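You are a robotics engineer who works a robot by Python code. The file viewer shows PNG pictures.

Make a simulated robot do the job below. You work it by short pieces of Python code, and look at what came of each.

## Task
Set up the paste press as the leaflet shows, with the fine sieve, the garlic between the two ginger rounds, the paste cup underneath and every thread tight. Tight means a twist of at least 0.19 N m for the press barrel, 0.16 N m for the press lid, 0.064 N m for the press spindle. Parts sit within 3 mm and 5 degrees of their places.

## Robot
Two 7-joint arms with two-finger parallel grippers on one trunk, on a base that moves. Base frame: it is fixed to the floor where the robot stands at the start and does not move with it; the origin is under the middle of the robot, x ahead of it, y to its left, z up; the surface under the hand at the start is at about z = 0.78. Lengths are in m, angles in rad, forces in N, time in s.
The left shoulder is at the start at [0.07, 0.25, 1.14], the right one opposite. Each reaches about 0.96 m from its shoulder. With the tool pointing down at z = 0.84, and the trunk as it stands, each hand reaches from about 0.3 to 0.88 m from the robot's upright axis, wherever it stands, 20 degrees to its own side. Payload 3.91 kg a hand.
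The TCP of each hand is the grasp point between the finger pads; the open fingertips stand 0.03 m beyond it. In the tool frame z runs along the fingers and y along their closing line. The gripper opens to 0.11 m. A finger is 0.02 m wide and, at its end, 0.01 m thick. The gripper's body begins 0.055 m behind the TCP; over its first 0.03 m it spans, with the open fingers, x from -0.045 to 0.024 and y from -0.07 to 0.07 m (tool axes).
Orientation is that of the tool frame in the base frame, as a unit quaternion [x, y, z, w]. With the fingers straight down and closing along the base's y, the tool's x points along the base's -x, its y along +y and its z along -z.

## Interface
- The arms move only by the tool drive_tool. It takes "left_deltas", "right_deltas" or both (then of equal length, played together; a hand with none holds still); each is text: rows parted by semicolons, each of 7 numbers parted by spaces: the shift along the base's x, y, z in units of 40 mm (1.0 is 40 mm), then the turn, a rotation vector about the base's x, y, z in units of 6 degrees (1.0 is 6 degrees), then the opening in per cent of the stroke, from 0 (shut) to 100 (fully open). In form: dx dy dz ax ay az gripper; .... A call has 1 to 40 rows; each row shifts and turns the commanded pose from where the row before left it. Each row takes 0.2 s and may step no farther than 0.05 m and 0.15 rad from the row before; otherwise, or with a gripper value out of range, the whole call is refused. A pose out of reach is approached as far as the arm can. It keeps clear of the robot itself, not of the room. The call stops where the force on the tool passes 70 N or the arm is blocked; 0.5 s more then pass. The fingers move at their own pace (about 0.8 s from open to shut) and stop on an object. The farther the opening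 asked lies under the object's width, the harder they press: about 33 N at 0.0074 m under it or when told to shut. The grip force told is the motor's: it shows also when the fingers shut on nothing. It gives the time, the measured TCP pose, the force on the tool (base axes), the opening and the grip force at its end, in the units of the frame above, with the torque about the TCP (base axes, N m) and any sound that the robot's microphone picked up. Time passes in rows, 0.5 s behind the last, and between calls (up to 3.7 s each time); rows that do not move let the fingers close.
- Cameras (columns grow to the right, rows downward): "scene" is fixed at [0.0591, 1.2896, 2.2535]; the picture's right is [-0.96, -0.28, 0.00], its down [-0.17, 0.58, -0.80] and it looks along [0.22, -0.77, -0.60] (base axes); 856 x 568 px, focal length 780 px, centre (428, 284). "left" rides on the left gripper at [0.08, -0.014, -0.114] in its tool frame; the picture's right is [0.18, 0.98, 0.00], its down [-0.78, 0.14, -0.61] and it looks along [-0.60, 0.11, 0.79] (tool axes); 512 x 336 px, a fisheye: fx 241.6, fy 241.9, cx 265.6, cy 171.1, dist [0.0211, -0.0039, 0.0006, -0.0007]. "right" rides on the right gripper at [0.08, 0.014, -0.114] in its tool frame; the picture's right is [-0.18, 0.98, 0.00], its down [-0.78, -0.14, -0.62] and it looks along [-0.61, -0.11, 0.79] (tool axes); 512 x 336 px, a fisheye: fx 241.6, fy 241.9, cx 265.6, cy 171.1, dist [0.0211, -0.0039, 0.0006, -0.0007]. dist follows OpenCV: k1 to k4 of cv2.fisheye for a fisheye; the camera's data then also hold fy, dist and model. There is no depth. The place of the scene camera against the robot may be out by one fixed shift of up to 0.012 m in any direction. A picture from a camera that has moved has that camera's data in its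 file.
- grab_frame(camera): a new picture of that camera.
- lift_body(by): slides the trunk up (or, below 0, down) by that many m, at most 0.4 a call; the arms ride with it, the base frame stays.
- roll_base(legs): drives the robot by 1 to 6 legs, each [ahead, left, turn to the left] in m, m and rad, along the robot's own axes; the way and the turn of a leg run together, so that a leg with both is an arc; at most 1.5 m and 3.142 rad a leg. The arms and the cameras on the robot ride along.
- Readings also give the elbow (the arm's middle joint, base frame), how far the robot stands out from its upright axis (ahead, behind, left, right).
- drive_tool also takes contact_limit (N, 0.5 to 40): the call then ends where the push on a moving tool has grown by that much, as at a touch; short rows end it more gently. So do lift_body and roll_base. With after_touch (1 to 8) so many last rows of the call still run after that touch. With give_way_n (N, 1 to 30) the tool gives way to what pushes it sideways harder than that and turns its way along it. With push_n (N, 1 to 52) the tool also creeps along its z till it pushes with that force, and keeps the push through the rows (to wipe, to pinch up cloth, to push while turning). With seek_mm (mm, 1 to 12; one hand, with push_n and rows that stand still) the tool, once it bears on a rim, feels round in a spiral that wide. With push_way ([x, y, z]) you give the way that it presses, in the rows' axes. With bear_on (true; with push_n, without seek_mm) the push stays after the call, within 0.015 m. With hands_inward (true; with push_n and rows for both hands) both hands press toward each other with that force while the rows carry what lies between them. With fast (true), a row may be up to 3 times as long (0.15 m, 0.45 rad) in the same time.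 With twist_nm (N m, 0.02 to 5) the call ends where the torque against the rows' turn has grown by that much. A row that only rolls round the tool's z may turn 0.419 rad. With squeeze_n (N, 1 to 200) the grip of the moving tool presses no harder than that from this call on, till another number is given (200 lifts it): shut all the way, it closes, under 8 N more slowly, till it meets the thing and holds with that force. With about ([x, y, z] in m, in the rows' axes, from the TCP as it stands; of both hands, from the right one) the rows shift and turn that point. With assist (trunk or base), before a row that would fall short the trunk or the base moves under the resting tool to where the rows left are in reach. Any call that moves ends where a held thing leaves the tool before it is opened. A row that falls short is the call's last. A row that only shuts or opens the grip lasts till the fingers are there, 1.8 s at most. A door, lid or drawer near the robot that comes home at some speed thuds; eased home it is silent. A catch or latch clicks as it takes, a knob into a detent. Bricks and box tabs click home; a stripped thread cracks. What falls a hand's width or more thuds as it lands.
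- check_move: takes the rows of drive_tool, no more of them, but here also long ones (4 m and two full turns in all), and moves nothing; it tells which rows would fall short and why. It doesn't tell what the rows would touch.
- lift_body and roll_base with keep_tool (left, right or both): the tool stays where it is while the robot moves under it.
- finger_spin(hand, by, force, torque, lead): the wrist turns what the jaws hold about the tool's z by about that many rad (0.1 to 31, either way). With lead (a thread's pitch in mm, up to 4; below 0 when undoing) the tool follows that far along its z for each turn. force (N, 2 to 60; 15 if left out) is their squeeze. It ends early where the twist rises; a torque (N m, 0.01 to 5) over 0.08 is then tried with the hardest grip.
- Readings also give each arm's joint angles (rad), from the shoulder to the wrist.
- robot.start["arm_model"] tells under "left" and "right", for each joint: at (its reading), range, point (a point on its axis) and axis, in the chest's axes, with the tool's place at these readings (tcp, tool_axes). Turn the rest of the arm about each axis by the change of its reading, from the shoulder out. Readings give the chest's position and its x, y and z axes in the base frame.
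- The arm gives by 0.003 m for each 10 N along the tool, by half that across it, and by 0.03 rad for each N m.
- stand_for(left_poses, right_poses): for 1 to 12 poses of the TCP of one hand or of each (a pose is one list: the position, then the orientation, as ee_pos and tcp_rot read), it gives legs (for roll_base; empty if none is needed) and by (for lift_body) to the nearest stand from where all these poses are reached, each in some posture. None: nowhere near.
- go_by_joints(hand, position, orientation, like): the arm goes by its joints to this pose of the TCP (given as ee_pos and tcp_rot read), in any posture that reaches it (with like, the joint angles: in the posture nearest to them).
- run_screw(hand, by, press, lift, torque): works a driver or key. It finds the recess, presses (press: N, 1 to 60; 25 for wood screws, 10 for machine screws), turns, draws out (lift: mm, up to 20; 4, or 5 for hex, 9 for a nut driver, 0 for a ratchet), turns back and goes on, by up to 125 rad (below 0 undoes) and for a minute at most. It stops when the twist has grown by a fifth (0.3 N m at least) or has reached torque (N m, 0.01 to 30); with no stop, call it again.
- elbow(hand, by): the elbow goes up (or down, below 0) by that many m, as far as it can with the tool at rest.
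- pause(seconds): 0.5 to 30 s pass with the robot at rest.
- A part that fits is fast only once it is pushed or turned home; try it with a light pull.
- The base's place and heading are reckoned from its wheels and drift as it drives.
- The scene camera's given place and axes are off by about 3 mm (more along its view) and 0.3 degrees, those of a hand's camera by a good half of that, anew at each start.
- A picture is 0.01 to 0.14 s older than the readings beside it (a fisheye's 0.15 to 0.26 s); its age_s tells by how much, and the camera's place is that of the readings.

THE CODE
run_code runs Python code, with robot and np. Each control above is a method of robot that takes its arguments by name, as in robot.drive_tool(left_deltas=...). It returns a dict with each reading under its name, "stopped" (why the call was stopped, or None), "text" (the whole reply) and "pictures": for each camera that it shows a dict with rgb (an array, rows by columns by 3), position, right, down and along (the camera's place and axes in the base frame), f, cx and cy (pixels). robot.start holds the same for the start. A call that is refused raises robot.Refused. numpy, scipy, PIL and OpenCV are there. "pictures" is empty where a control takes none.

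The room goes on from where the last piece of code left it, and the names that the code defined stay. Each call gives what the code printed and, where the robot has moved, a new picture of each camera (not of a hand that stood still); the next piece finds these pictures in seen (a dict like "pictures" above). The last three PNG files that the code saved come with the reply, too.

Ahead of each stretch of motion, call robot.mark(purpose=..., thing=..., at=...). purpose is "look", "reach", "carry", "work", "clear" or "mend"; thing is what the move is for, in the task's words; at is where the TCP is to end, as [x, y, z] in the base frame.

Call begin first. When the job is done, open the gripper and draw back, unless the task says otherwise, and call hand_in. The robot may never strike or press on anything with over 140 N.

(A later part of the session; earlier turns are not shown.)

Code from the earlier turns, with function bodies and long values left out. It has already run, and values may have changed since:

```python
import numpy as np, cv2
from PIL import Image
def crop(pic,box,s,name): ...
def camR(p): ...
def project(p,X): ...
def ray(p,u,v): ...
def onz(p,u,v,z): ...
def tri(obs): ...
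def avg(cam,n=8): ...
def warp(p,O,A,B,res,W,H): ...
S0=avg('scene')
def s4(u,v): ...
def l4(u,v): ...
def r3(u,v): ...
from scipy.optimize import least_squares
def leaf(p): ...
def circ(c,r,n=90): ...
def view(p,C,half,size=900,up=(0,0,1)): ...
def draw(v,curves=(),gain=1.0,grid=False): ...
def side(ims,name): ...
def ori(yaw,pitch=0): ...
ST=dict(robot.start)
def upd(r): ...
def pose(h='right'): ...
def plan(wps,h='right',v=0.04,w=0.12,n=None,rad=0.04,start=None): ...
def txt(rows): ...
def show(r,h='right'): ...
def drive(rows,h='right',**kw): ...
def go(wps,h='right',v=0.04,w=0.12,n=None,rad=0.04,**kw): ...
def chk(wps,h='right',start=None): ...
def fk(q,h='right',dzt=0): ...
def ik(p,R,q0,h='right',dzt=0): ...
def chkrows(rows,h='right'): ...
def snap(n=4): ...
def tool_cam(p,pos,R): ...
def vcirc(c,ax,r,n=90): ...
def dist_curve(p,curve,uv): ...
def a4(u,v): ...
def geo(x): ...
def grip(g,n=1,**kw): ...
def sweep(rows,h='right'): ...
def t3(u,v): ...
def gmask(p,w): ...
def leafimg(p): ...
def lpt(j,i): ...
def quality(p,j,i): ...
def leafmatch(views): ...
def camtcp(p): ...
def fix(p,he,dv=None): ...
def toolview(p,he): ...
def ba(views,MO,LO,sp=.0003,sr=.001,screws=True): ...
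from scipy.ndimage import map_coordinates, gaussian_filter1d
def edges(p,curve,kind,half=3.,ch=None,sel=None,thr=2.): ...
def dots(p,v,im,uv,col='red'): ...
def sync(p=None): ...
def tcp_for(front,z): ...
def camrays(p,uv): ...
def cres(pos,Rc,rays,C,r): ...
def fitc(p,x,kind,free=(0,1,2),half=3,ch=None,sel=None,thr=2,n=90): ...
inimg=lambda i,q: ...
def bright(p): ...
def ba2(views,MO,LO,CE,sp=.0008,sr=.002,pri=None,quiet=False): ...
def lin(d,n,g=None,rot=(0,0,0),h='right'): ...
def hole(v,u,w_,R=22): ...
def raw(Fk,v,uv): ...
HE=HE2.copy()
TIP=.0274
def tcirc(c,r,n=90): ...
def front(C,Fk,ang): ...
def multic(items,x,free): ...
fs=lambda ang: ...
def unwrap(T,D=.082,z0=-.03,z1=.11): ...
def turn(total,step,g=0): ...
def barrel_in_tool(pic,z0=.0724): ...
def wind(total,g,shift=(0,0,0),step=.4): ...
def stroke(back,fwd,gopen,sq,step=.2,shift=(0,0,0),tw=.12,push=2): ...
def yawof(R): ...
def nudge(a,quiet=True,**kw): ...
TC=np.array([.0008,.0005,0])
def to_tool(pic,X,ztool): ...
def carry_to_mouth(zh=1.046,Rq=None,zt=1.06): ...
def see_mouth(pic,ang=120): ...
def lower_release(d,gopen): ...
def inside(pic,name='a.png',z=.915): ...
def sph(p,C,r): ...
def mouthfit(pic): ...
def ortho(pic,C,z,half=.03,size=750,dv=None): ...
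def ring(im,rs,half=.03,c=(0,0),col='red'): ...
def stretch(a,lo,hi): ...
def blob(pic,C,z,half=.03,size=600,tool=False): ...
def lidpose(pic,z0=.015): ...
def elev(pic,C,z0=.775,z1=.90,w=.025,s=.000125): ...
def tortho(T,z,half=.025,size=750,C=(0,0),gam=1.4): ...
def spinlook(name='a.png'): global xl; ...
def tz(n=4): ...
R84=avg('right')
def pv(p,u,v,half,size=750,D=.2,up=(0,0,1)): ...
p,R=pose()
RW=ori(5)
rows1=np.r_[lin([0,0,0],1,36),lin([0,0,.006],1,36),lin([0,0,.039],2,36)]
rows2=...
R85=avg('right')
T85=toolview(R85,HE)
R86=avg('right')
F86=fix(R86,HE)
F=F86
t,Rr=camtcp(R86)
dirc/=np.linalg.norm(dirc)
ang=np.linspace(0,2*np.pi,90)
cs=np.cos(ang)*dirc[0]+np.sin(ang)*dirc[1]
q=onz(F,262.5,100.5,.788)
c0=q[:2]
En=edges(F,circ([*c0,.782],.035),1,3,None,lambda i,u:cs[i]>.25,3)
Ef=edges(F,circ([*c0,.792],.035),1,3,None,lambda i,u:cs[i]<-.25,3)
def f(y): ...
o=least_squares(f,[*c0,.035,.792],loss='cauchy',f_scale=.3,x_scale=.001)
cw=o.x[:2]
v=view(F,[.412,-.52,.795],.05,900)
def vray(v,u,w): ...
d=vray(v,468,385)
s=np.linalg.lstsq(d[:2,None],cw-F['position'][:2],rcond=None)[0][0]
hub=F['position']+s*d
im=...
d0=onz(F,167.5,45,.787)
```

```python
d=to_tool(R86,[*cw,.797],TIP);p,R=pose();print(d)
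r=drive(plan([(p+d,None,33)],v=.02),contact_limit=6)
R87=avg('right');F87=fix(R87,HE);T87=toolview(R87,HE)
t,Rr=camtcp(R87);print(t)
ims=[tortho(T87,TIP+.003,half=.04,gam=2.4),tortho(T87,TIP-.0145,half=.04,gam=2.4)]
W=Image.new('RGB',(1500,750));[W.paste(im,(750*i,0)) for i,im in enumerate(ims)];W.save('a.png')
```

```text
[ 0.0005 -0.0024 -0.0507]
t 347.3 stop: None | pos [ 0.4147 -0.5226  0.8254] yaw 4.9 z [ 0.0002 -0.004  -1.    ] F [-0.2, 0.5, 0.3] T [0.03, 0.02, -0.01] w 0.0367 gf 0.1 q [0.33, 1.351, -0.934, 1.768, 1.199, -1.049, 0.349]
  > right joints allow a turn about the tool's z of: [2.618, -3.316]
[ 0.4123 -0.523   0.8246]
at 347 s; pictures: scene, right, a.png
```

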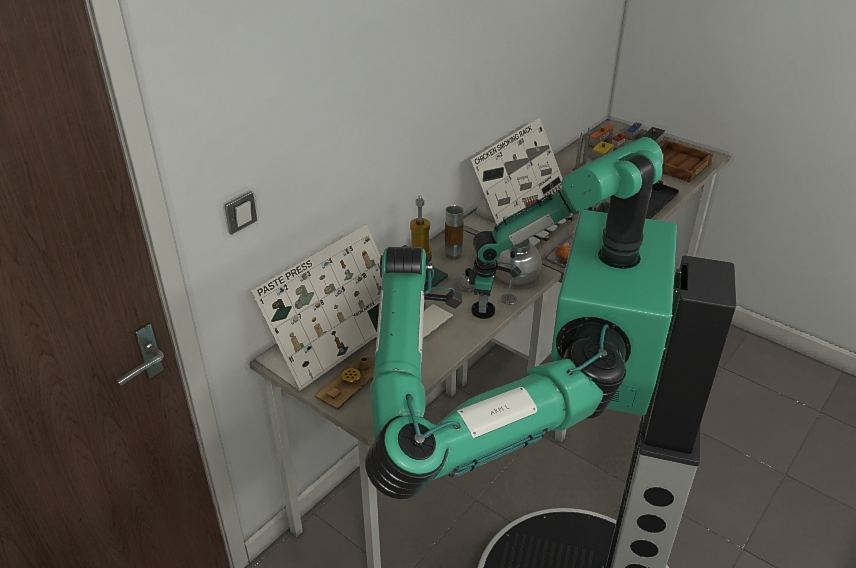

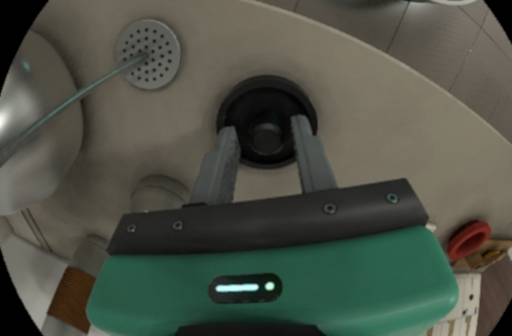

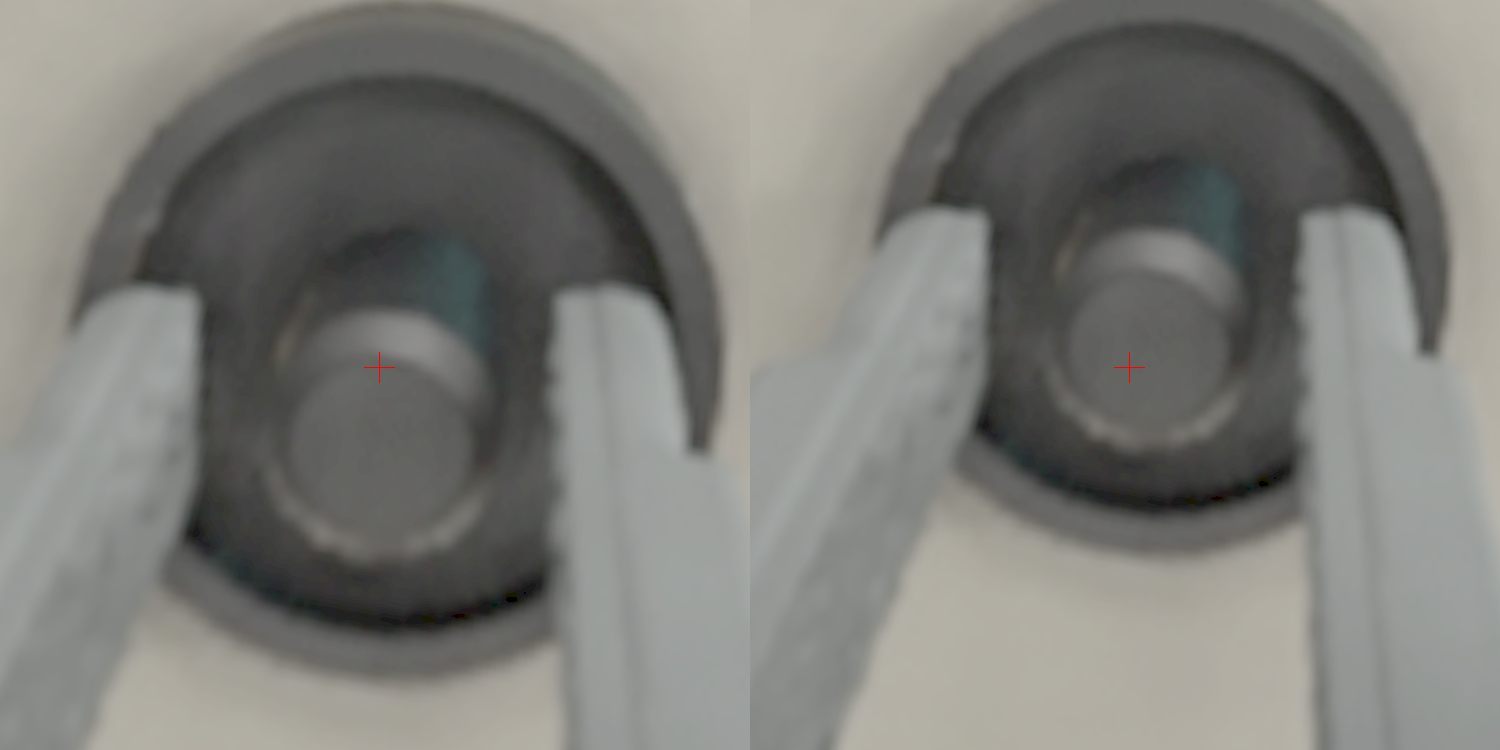

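```python
p,R=pose()
d=R.apply([.0015,.0016,0]);d[2]=0;print(d)
r=drive(np.r_[lin(d/2,1,30),lin(d/2,1,27)])
r=grip(0,squeeze_n=25)
R88=avg('right');F88=fix(R88,HE);T88=toolview(R88,HE)
ims=[tortho(T88,TIP+.003,half=.04,gam=2.4),tortho(T88,TIP-.0145,half=.04,gam=2.4)]
W=Image.new('RGB',(1500,750));[W.paste(im,(750*i,0)) for i,im in enumerate(ims)];W.save('a.png')
```

```text
[-0.0016  0.0015  0.    ]
t 348.0 stop: None | pos [ 0.4121 -0.5206  0.8253] yaw 4.9 z [-0.0018 -0.0041 -1.    ] F [-0.1, 1.0, -0.4] T [0.02, -0.04, -0.04] w 0.0299 gf 0.0 q [0.326, 1.353, -0.935, 1.773, 1.197, -1.045, 0.353]
  > right joints allow a turn about the tool's z of: [2.618, -3.316]
t 349.1 stop: None | pos [ 0.4121 -0.5211  0.8252] yaw 5.0 z [-0.0039 -0.0022 -1.    ] F [-0.1, 0.1, 0.4] T [-0.04, -0.02, -0.01] w 0.0229 gf 22.5 q [0.328, 1.353, -0.934, 1.77, 1.203, -1.049, 0.349]
  > right joints allow a turn about the tool's z of: [2.618, -3.316]
at 349 s; pictures: scene, right, a.png
```

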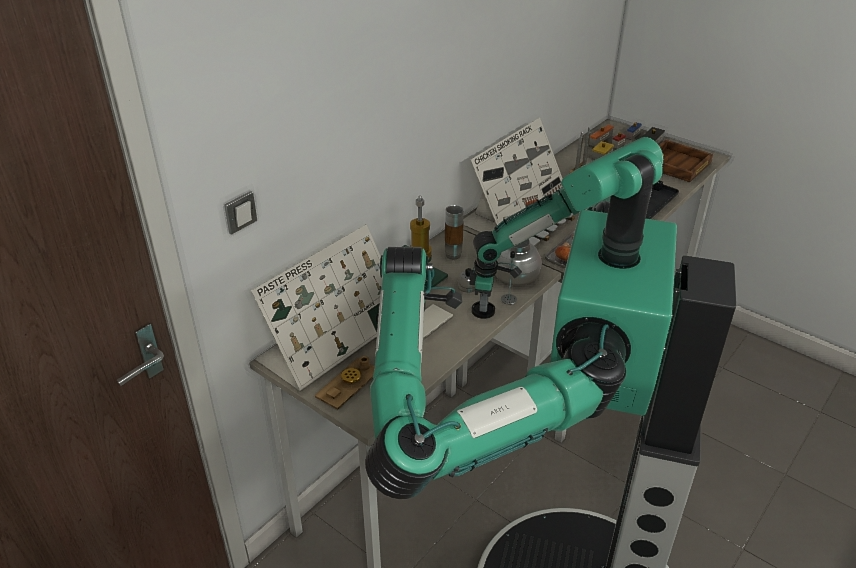

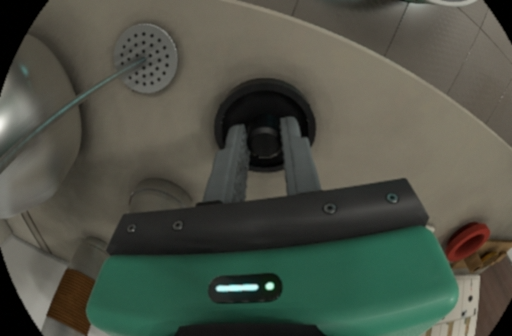

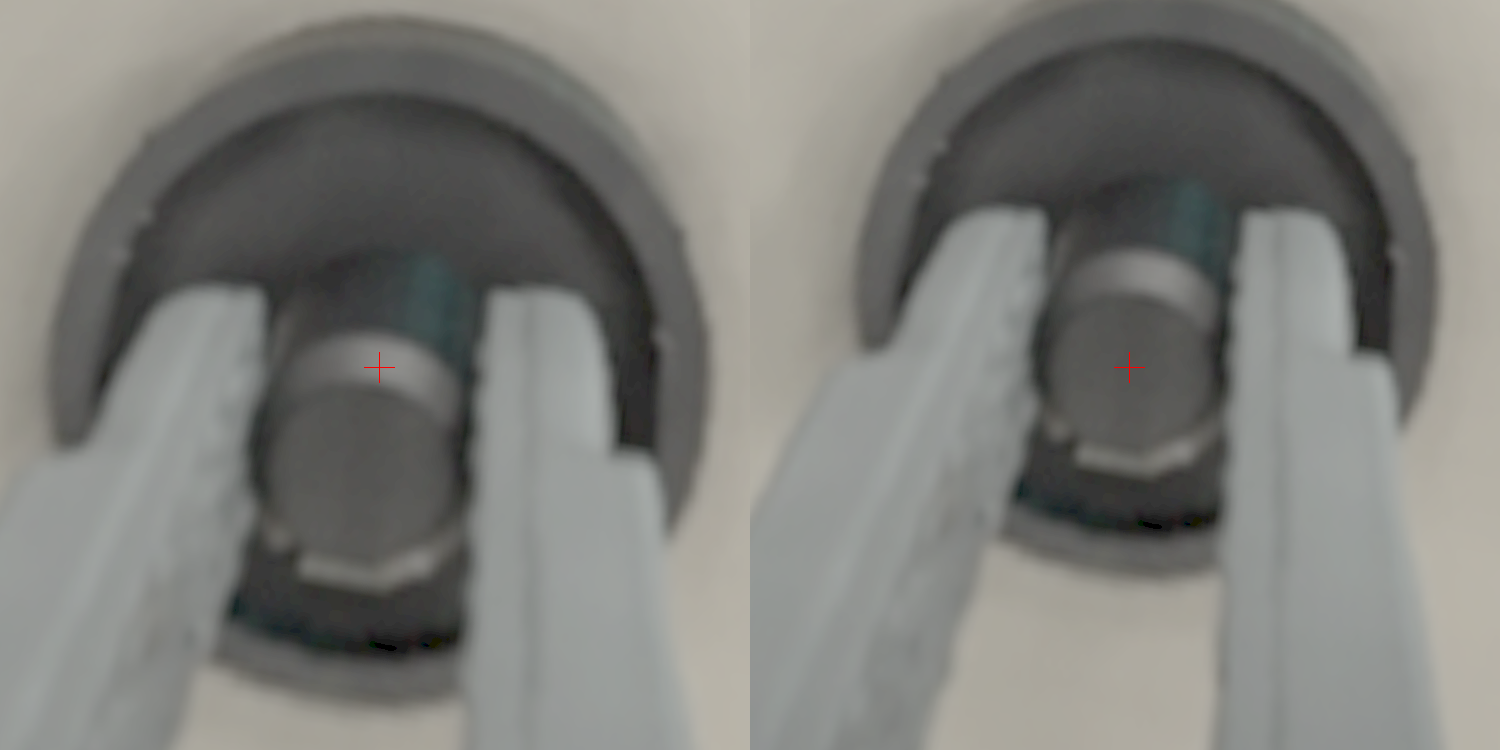

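```python
p,R=pose()
RH=ori(-3.7)
robot.mark(purpose='carry',thing='handwheel',at=[0.640,-0.621,1.12])
rows=plan([(p+[0,0,.15],None,0),([0.485,-0.553,1.15],ori(0),0),([0.61,-0.608,1.175],RH,0),([0.640,-0.621,1.150],RH,0)],v=.035,rad=.06)
print(len(rows));chkrows(rows)
r=drive(rows)
R89=avg('right');F89=fix(R89,HE);T89=toolview(R89,HE);S89=avg('scene')
ims=[tortho(T89,TIP+.003,half=.04,gam=2.4),tortho(T89,1.15-.994,half=.04,gam=1.5)]
W=Image.new('RGB',(1500,750));[W.paste(im,(750*i,0)) for i,im in enumerate(ims)];W.save('a.png')
elev(S89,[.640,-.621],.97,1.17,w=.05,s=.0002).save('c.png')
```

```text
17
every row is in reach
t 353.7 stop: None | pos [ 0.6385 -0.6215  1.1505] yaw -3.7 z [ 0.0061  0.0018 -1.    ] F [0.4, 0.2, 0.2] T [0.05, 0.02, 0.02] w 0.0229 gf 22.6 q [1.218, 1.035, -0.822, 1.117, 1.203, -1.868, 0.021]
  > right joints allow a turn about the tool's z of: [2.967, -2.967]
at 354 s; pictures: scene, right, a.png, c.png
```

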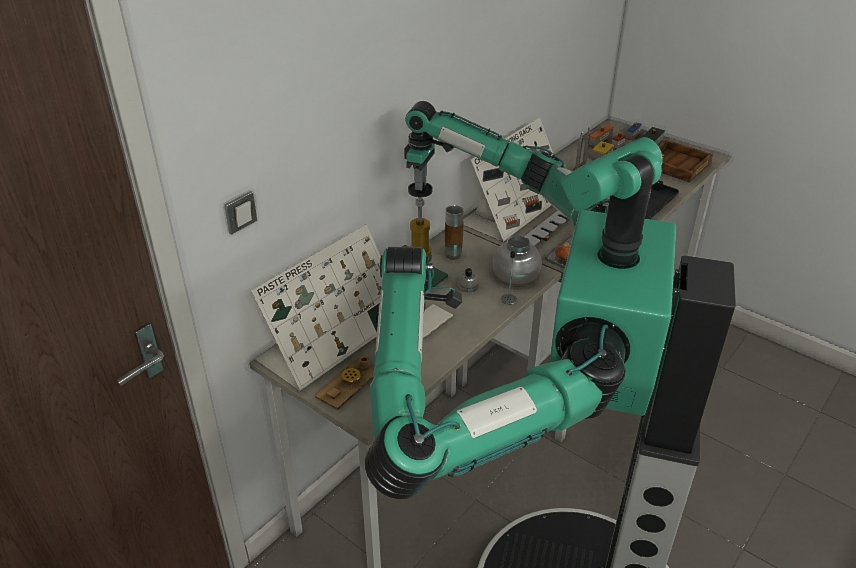

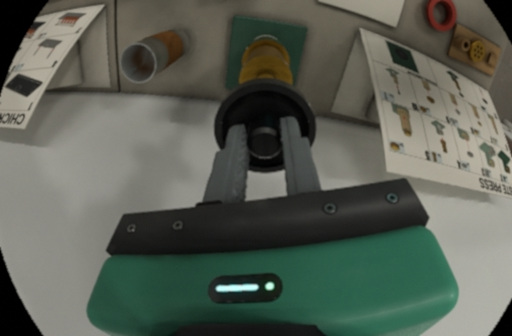

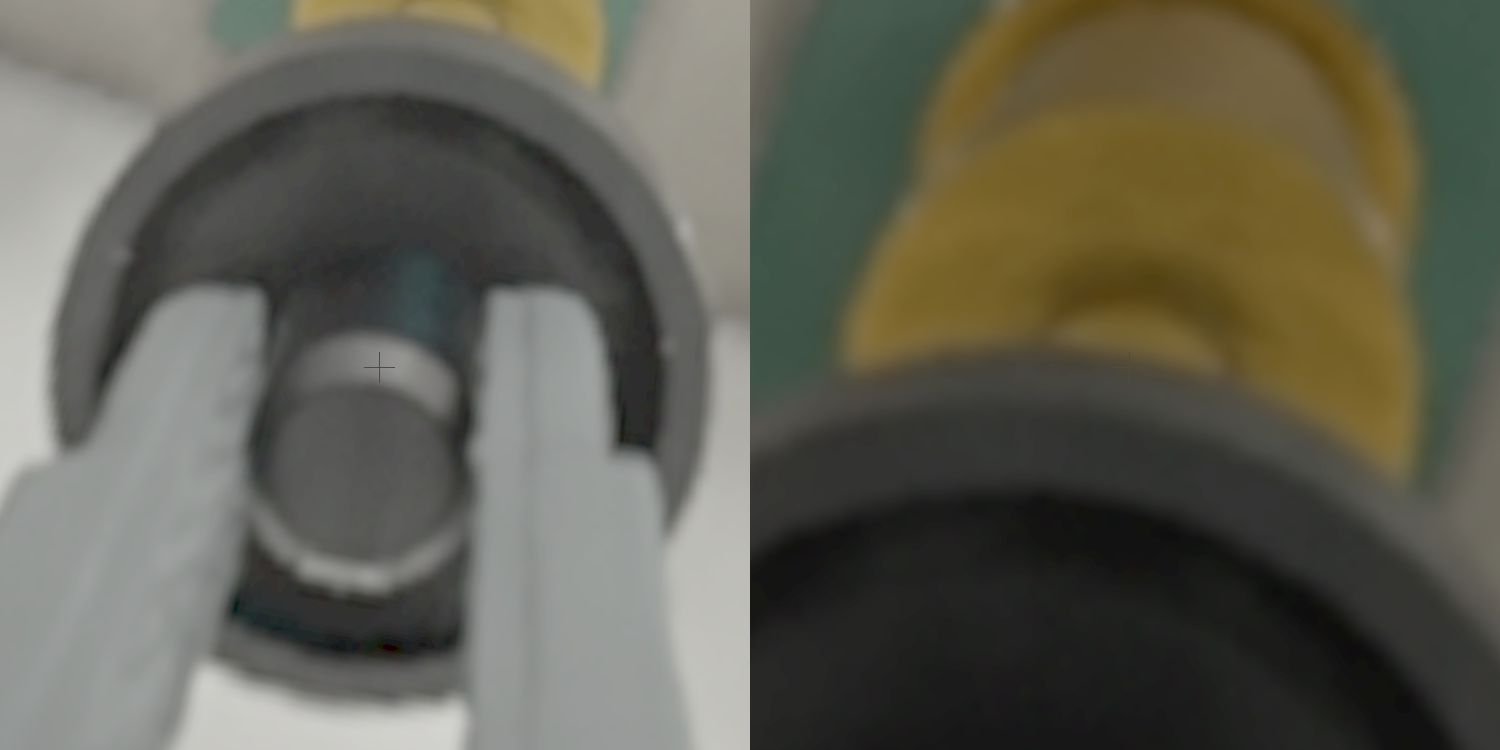

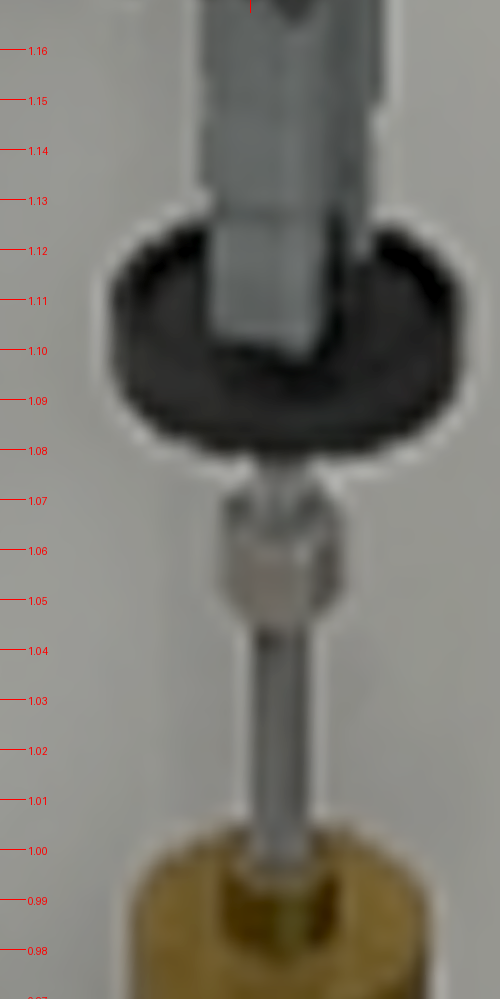

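```python
def lidarc(Rk,zfix=None,lim=.12):
    F=fix(Rk,HE);t,Rr=camtcp(Rk)
    c=np.array([.6395,-.6208]);dirc=F['position'][:2]-c;dirc/=np.linalg.norm(dirc)
    ang=np.linspace(0,2*np.pi,90);cs=np.cos(ang)*dirc[0]+np.sin(ang)*dirc[1]
    x,E=fitc(F,[*c,.994 if zfix is None else zfix,.0303],-1,(0,1,2) if zfix is None else (0,1),3,ch=(1,0,-1),sel=(lambda i,u:cs[i]>lim),thr=1.5)
    return x,E,F
for Rk in (R84,R85):
    F=fix(Rk,HE);x,E=fitc(F,[.6395,-.6208,.994,.0303],-1,(0,1,2),3,ch=(1,0,-1),thr=2)
    t,Rr=camtcp(Rk);xa,Ea,_=lidarc(Rk,x[2])
    print(x,len(E),xa,len(Ea),'tcp',t,'lid in tool',Rr.inv().apply(x[:3]-t)-TC,'tool z',Rr.apply([0,0,1]))
t,Rr=camtcp(R89)
for z in (None,.993,.994,.995):
    x,E,F=lidarc(R89,z);print(z,x,len(E),'lid in tool',Rr.inv().apply(x[:3]-t)-TC,to_tool(R89,[x[0],x[1],x[2]+.0955],.043))
print(t,Rr.apply([0,0,1]))
x,E,F=lidarc(R89,.994)
v=view(F,[.6395,-.6208,.994],.045,800);im=draw(v,[circ(x[:3],x[3])],1.5);dots(F,v,im,E,'white');im.save('a.png')
# scene: horizontal centres along the elevation
def centres(S,zs):
    C=np.array([.640,-.621]);d=C-S['position'][:2];d/=np.linalg.norm(d);rt=np.array([d[1],-d[0],0])
    out=[]
    for z0,z1,w in zs:
        a=warp(S,np.r_[C,z1]-rt*.05,rt,[0,0,-1],.0001,1000,int((z1-z0)/.0001)).astype(float).mean((0,2))
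        g=gaussian_filter1d(a,8,order=1);i0=int(565-w*1e4);i1=int(565+w*1e4)
        l=i0-35+np.argmin(g[i0-35:i0+35]);r_=i1-35+np.argmax(g[i1-35:i1+35])
        out.append(((z0+z1)/2,round((l+r_)/2*.1-50,2),round((r_-l)*.1,2)))
    return out
print(centres(S89,[(.96,.985,.029),(1.008,1.024,.006),(1.024,1.04,.006),(1.055,1.065,.012),(1.099,1.109,.035)]))
```

```text
[ 0.6391 -0.6204  0.9972  0.0303] 71 [ 0.6392 -0.6204  0.9972  0.0303] 41 tcp [ 0.6399 -0.6206  1.0893] lid in tool [0.0007 0.0003 0.0922] tool z [ 0.0075 -0.0078 -0.9999]
[ 0.6393 -0.6208  0.9979  0.0303] 70 [ 0.6394 -0.6209  0.9979  0.0303] 36 tcp [ 0.6401 -0.6206  1.1339] lid in tool [ 0.0007 -0.0001  0.136 ] tool z [ 0.005  -0.0058 -1.    ]
None [ 0.6393 -0.6196  0.9991  0.0303] 32 lid in tool [-0.0014  0.0003  0.1504] [ 0.0022  0.0005 -0.0118]
0.993 [ 0.6403 -0.6198  0.993   0.0303] 31 lid in tool [-0.0023  0.0001  0.1565] [ 0.0031  0.0004 -0.0179]
0.994 [ 0.6401 -0.6198  0.994   0.0303] 30 lid in tool [-0.0022  0.0002  0.1555] [ 0.0029  0.0004 -0.0169]
0.995 [ 0.6399 -0.6198  0.995   0.0303] 32 lid in tool [-0.002   0.0002  0.1545] [ 0.0027  0.0004 -0.0159]
[ 0.6377 -0.6209  1.1495] [ 0.0065  0.0031 -1.    ]
[(0.9724999999999999, np.float64(5.85), np.float64(59.9)), (1.016, np.float64(5.95), np.float64(11.9)), (1.032, np.float64(6.1), np.float64(11.8)), (1.06, np.float64(6.2), np.float64(24.8)), (1.104, np.float64(7.15), np.float64(70.7))]
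at 354 s; pictures: a.png
```

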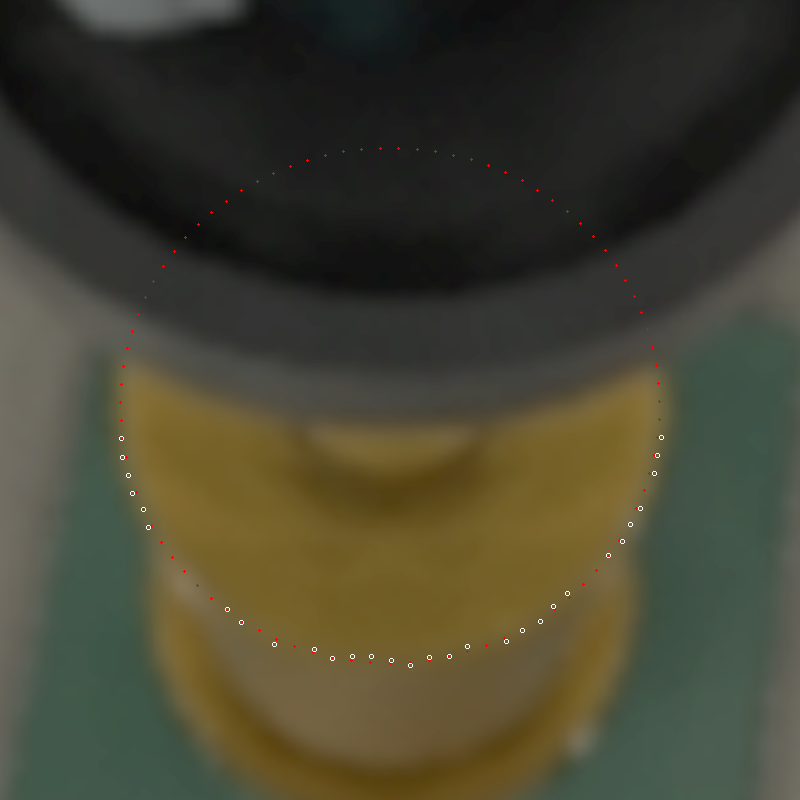

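```python
r=drive(lin([.0012,0,-.0145],4,0),contact_limit=3)
R90=avg('right');S90=avg('scene')
t,Rr=camtcp(R90)
for z in (None,.997):
    x,E,F=lidarc(R90,z,.25);print(z,x,len(E),'lid in tool',Rr.inv().apply(x[:3]-t)-TC)
print(t,Rr.apply([0,0,1]))
print(centres(S90,[(.96,.985,.029),(1.008,1.024,.006),(1.024,1.04,.006),(1.055,1.061,.012),(1.0845,1.0945,.035)]))
elev(S90,[.640,-.621],.97,1.17,w=.05,s=.0002).save('c.png')
```

```text
t 354.8 stop: None | pos [ 0.6389 -0.6215  1.1351] yaw -4.1 z [ 0.002  -0.0001 -1.    ] F [0.3, 0.3, -1.1] T [0.01, -0.02, -0.02] w 0.0229 gf 22.9 q [1.19, 1.033, -0.82, 1.114, 1.203, -1.841, 0.026]
  > right joints allow a turn about the tool's z of: [2.967, -2.967]
None [ 0.6405 -0.6194  0.9948  0.0303] 31 lid in tool [-0.0003 -0.0001  0.1381]
0.997 [ 0.6401 -0.6194  0.997   0.0303] 30 lid in tool [ 0.     -0.      0.1359]
[ 0.64   -0.6203  1.1329] [ 0.0064  0.0026 -1.    ]
[(0.9724999999999999, np.float64(5.85), np.float64(59.9)), (1.016, np.float64(5.95), np.float64(11.9)), (1.032, np.float64(6.1), np.float64(11.8)), (1.0579999999999998, np.float64(7.05), np.float64(22.9)), (1.0895000000000001, np.float64(6.4), np.float64(70.2))]
at 355 s; pictures: scene, right, c.png
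```

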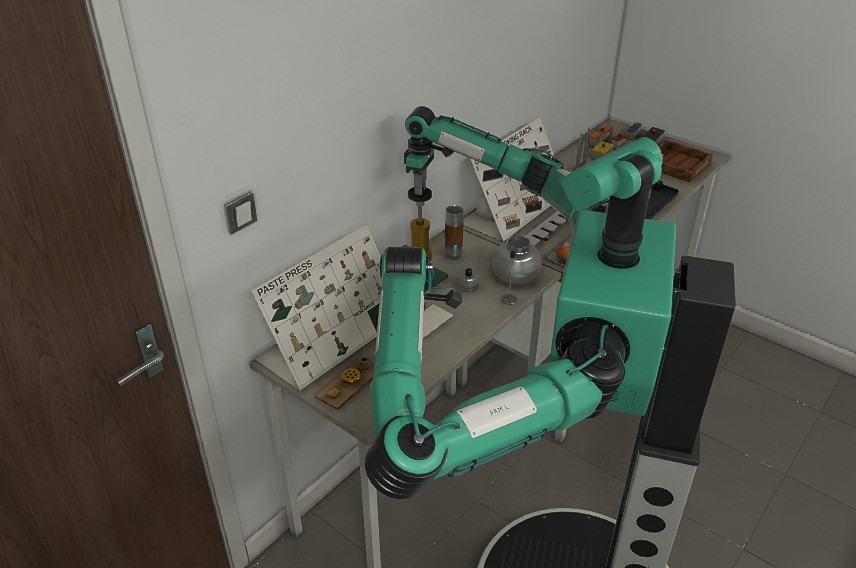

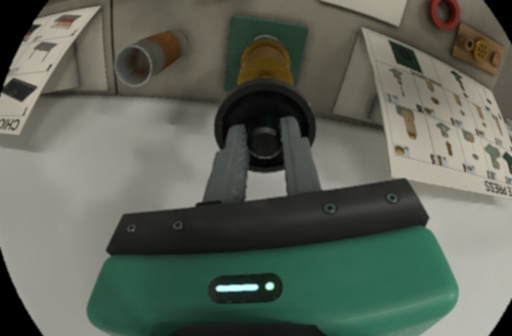

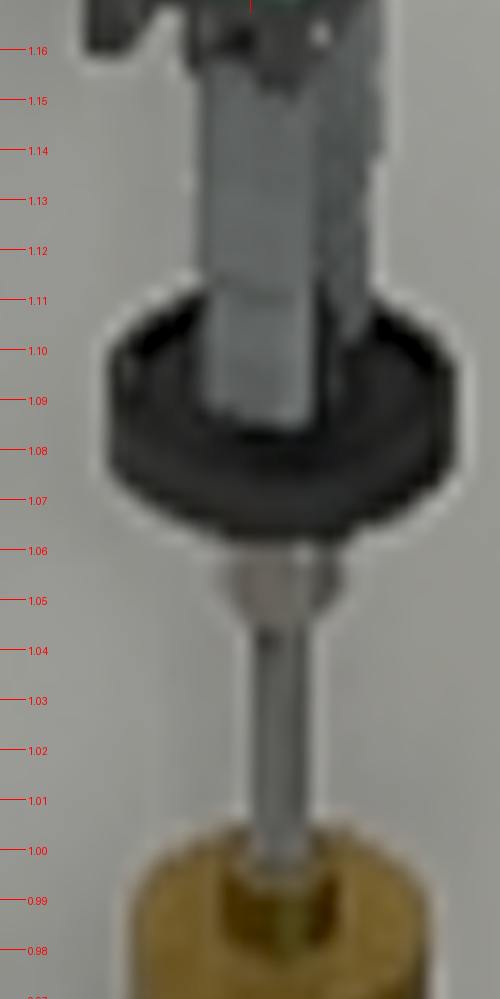

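```python
r=drive(lin([0,0,-.021],12,0),contact_limit=4)
R91=avg('right');S91=avg('scene')
T91=toolview(R91,HE)
tortho(T91,TIP+.003,half=.04,gam=2.4).save('a.png')
elev(S91,[.640,-.621],.97,1.17,w=.05,s=.0002).save('c.png')
```

```text
t 357.5 stop: stopped in row 11 (right hand): the force on the tool changed by as much as was asked; the commanded pose now lies on the row's line, as far along as the tool got | pos [ 0.639  -0.6214  1.1205] yaw -4.1 z [ 0.0039 -0.0021 -1.    ] F [0.1, 0.8, 1.4] T [0.0, 0.02, 0.0] w 0.0229 gf 22.6 q [1.164, 1.033, -0.819, 1.117, 1.203, -1.817, 0.028]
  > right joints allow a turn about the tool's z of: [2.967, -2.967]
  > heard: snap
  > stopped in row 11 (right hand): the force on the tool changed by as much as was asked; the commanded pose now lies on the row's line, as far along as the tool got
at 358 s; pictures: scene, right, a.png, c.png
```

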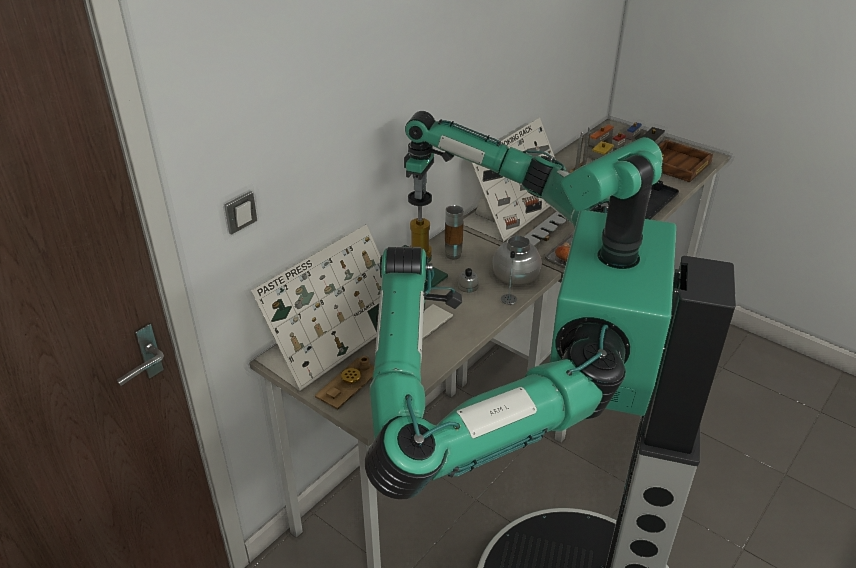

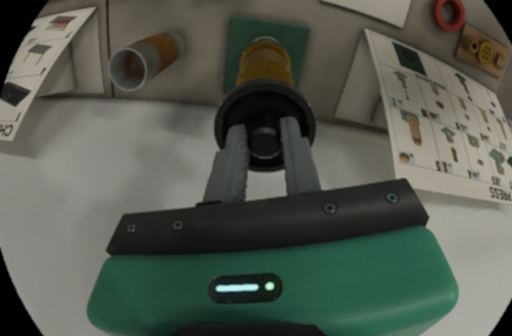

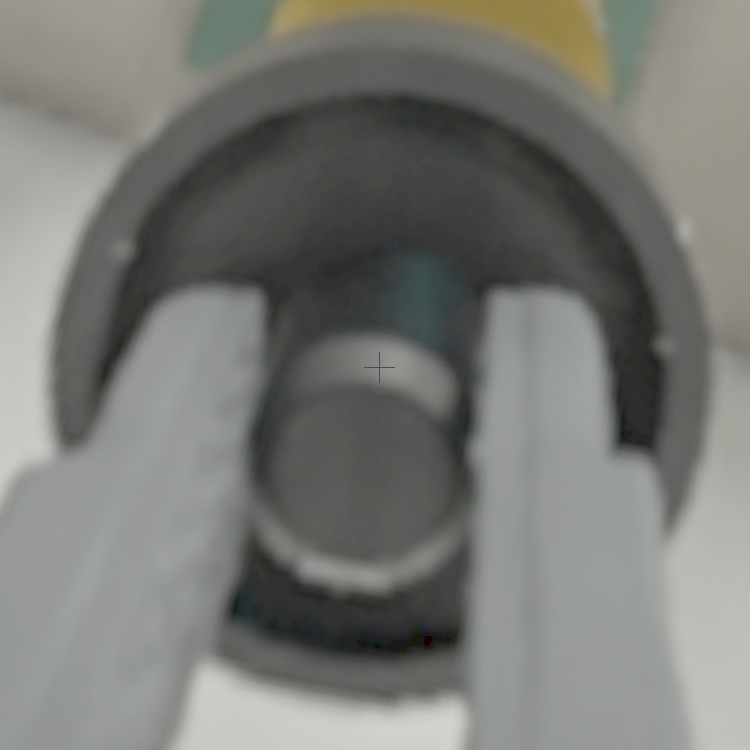

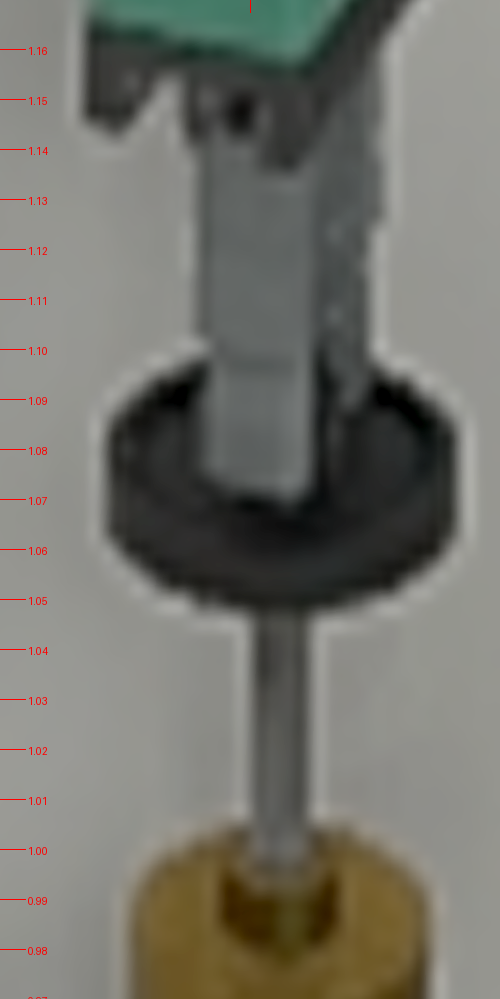

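```python
p,R=pose()
robot.mark(purpose='work',thing='handwheel',at=[float(x) for x in p+[0,0,.001]])
r=drive(np.r_[lin([0,0,.0015],3,0),lin([0,0,0],3,0)],contact_limit=4)
print([l for l in r['text'].split('\n') if 'force' in l and 'left' not in l])
```

```text
t 359.1 stop: stopped in row 6 (right hand): the force on the tool changed by as much as was asked; the commanded pose now lies on the row's line, as far along as the tool got | pos [ 0.6391 -0.6213  1.1205] yaw -4.1 z [ 0.0019 -0.0021 -1.    ] F [-1.0, -0.5, -1.4] T [-0.04, 0.01, 0.0] w 0.0229 gf 22.6 q [1.162, 1.033, -0.817, 1.119, 1.203, -1.819, 0.03]
  > right joints allow a turn about the tool's z of: [2.967, -2.967]
  > stopped in row 6 (right hand): the force on the tool changed by as much as was asked; the commanded pose now lies on the row's line, as far along as the tool got
['right_wrist_force: [-1.0, -0.5, -1.4]', 'right_mean force: [-1.62, 0.64, -3.46]', 'right_finger_force: 22.6', "stopped in row 6 (right hand): the force on the tool changed by as much as was asked; the commanded pose now lies on the row's line, as far along as the tool got"]
at 359 s; pictures: scene
```

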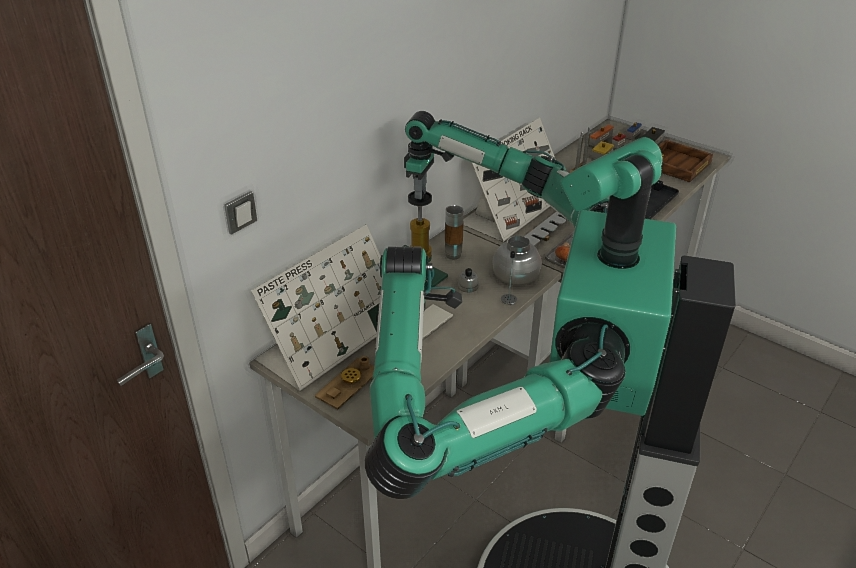

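```python
p,R=pose()
robot.mark(purpose='clear',thing='handwheel',at=[0.46,-0.54,1.17])
rows=np.r_[lin([0,0,0],1,34),plan([(p+[0,0,.05],None,42),([0.46,-0.54,1.17],None,100)],v=.035,rad=.02,start=(p,R,34))]
print(rows.round(2));chkrows(rows)
r=drive(rows)
R92=avg('right');F92=fix(R92,HE);S92=avg('scene')
draw(view(F92,[.64,-.621,.87],.12,900),[],1.6).save('a.png')
draw(view(S92,[.62,-.621,.94],.22,900),[],1.3).save('b.png')
elev(S92,[.640,-.621],.97,1.13,w=.05,s=.0002).save('c.png')
```

```text
[[  0.     0.     0.     0.     0.     0.    34.  ]
 [  0.     0.     0.19   0.     0.     0.    35.23]
 [ -0.     0.     0.57   0.     0.     0.    38.91]
 [ -0.43   0.19   0.48   0.     0.     0.    47.56]
 [ -0.7    0.32  -0.     0.     0.     0.    56.61]
 [ -0.7    0.32  -0.     0.     0.     0.    65.65]
 [ -0.7    0.32  -0.     0.     0.     0.    74.69]
 [ -0.7    0.32  -0.     0.     0.     0.    83.73]
 [ -0.7    0.32  -0.     0.     0.     0.    92.77]
 [ -0.42   0.19  -0.     0.     0.     0.    98.19]
 [ -0.14   0.06  -0.     0.     0.     0.   100.  ]]
every row is in reach
t 362.4 stop: None | pos [ 0.4604 -0.5406  1.1717] yaw -4.0 z [ 0.002  -0.0001 -1.    ] F [-0.8, 0.4, -0.7] T [0.02, -0.01, 0.01] w 0.1085 gf 0.0 q [0.878, 1.501, -0.677, 1.881, 1.588, -1.773, 0.431]
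  > right joints allow a turn about the tool's z of: [2.443, -3.316]
at 362 s; pictures: scene, right, a.png, b.png, c.png
```

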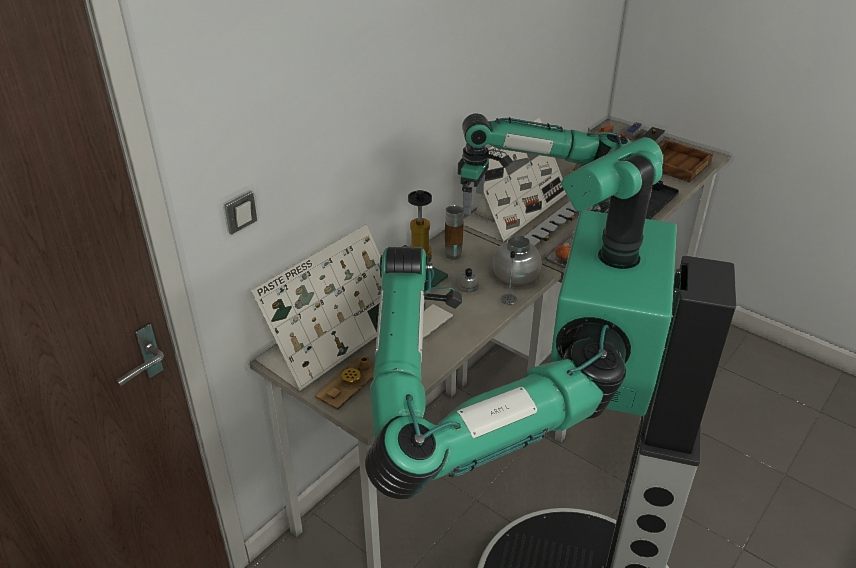

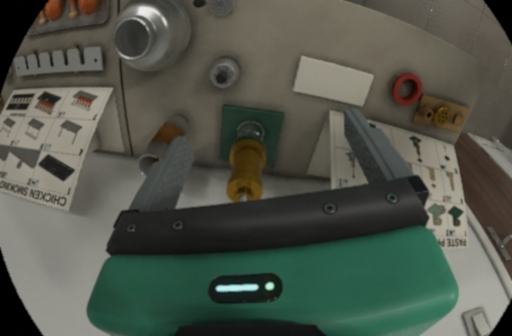

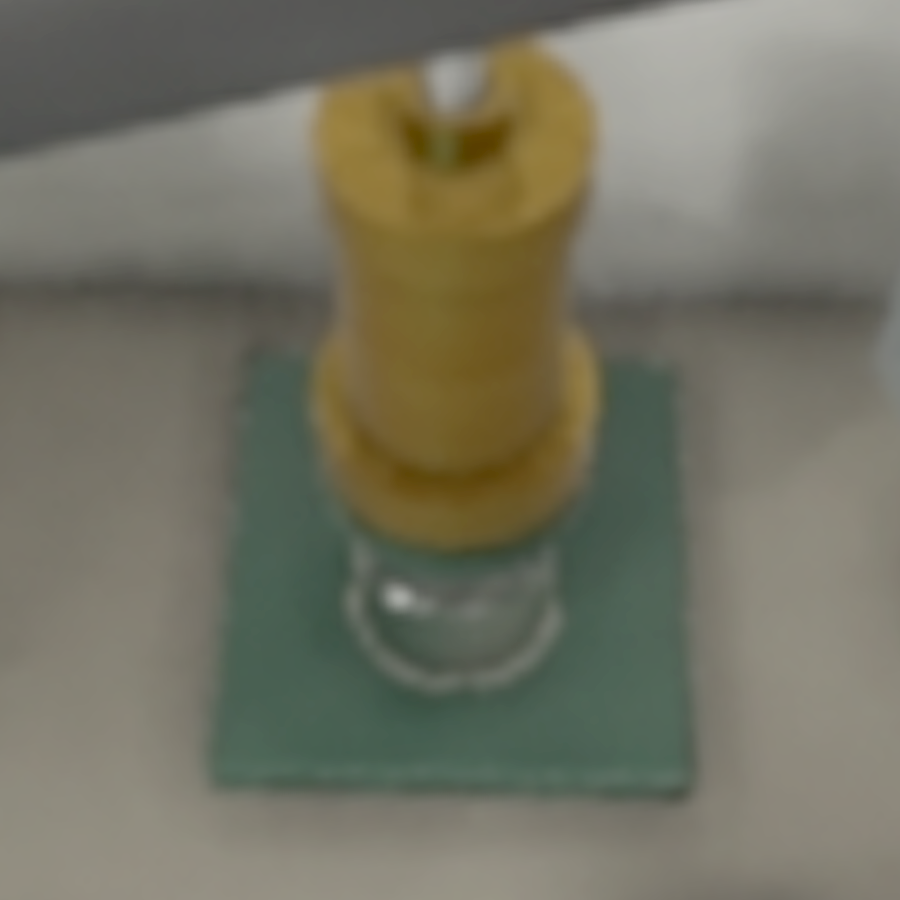

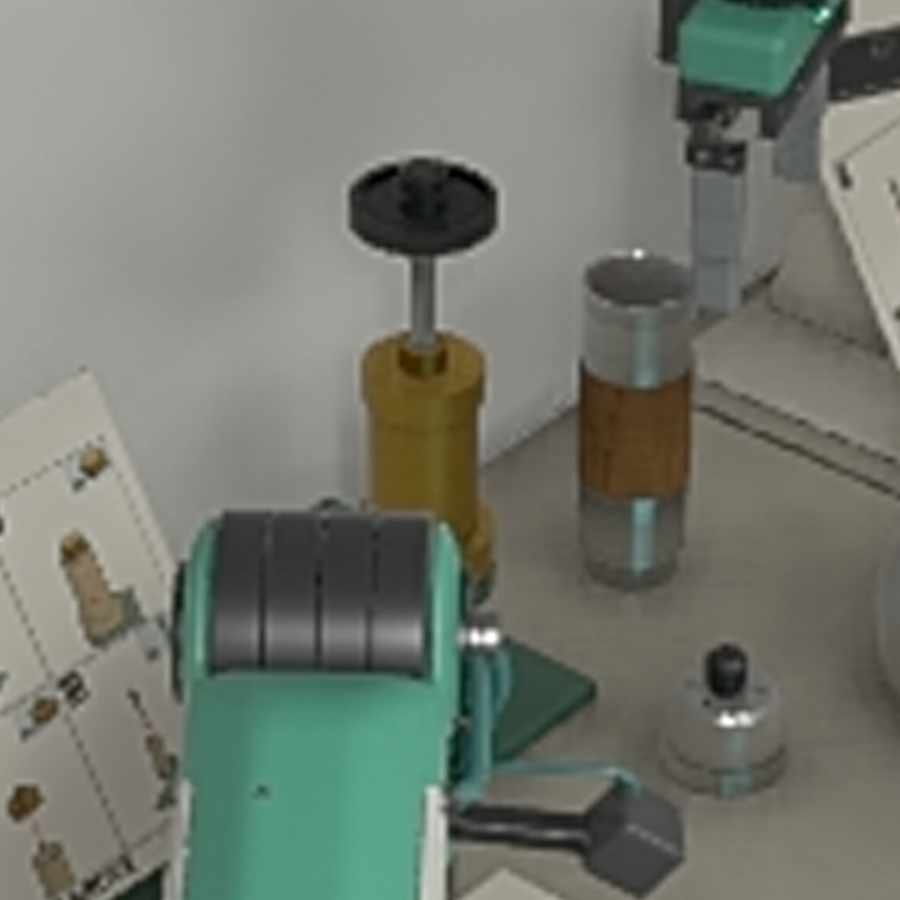

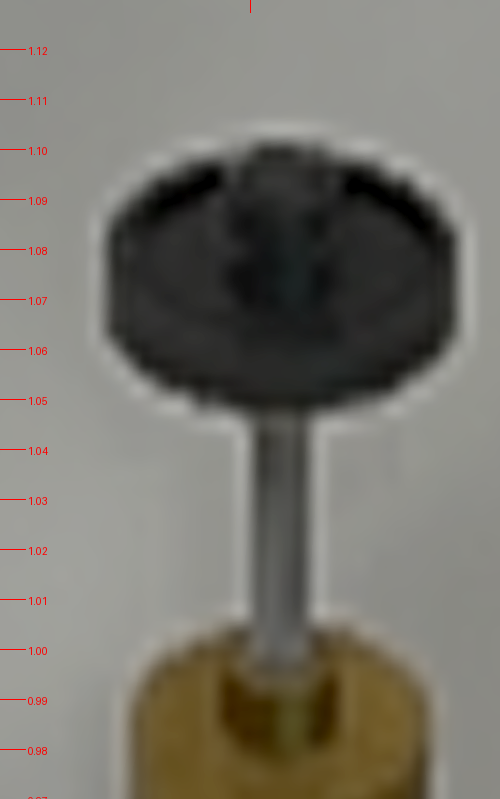

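```python
box=(240,100,740,430)
ims=[Image.fromarray(S['rgb']).crop(box).resize((1250,825),Image.BICUBIC) for S in (S0,S92)]
W=Image.new('RGB',(1250,1650));[W.paste(im,(0,825*i)) for i,im in enumerate(ims)];W.save('a.png')
```

```text
at 362 s; pictures: a.png
```

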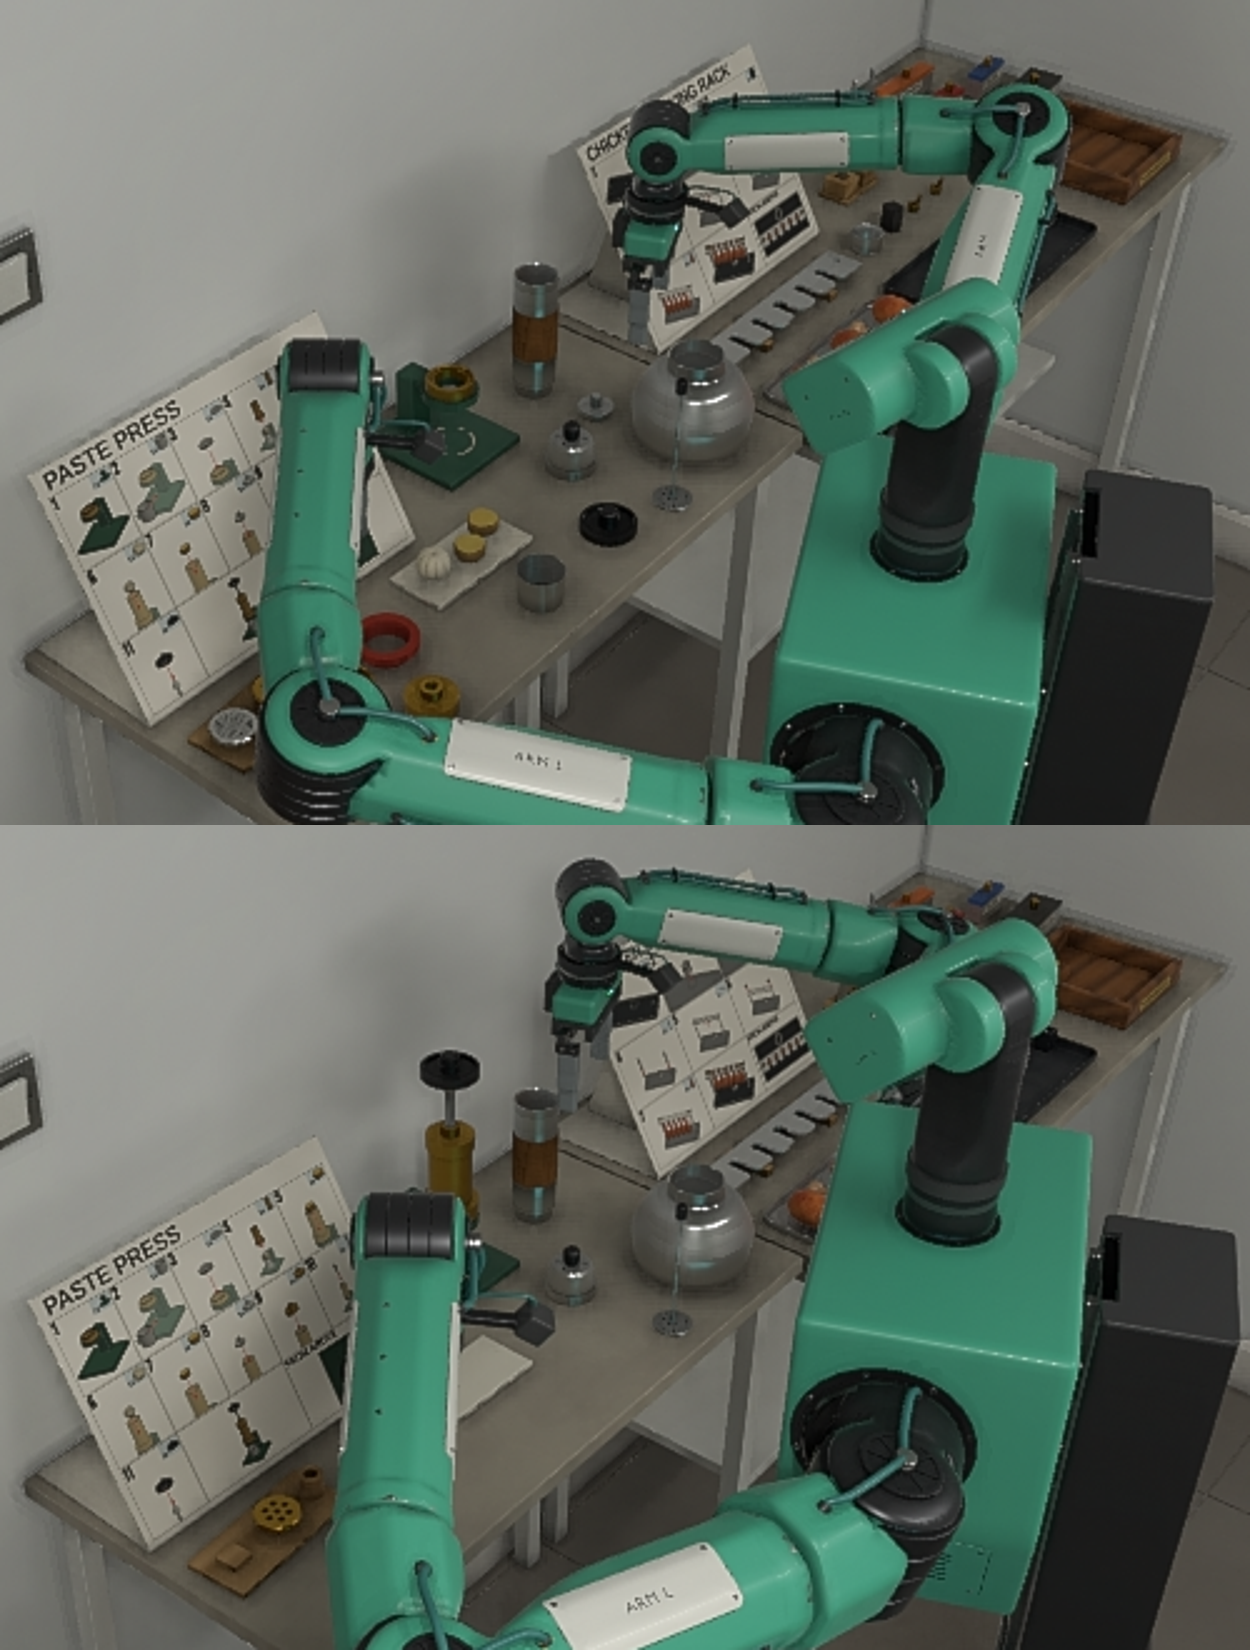

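Request:
hand_in()

```text
Handed in.
```

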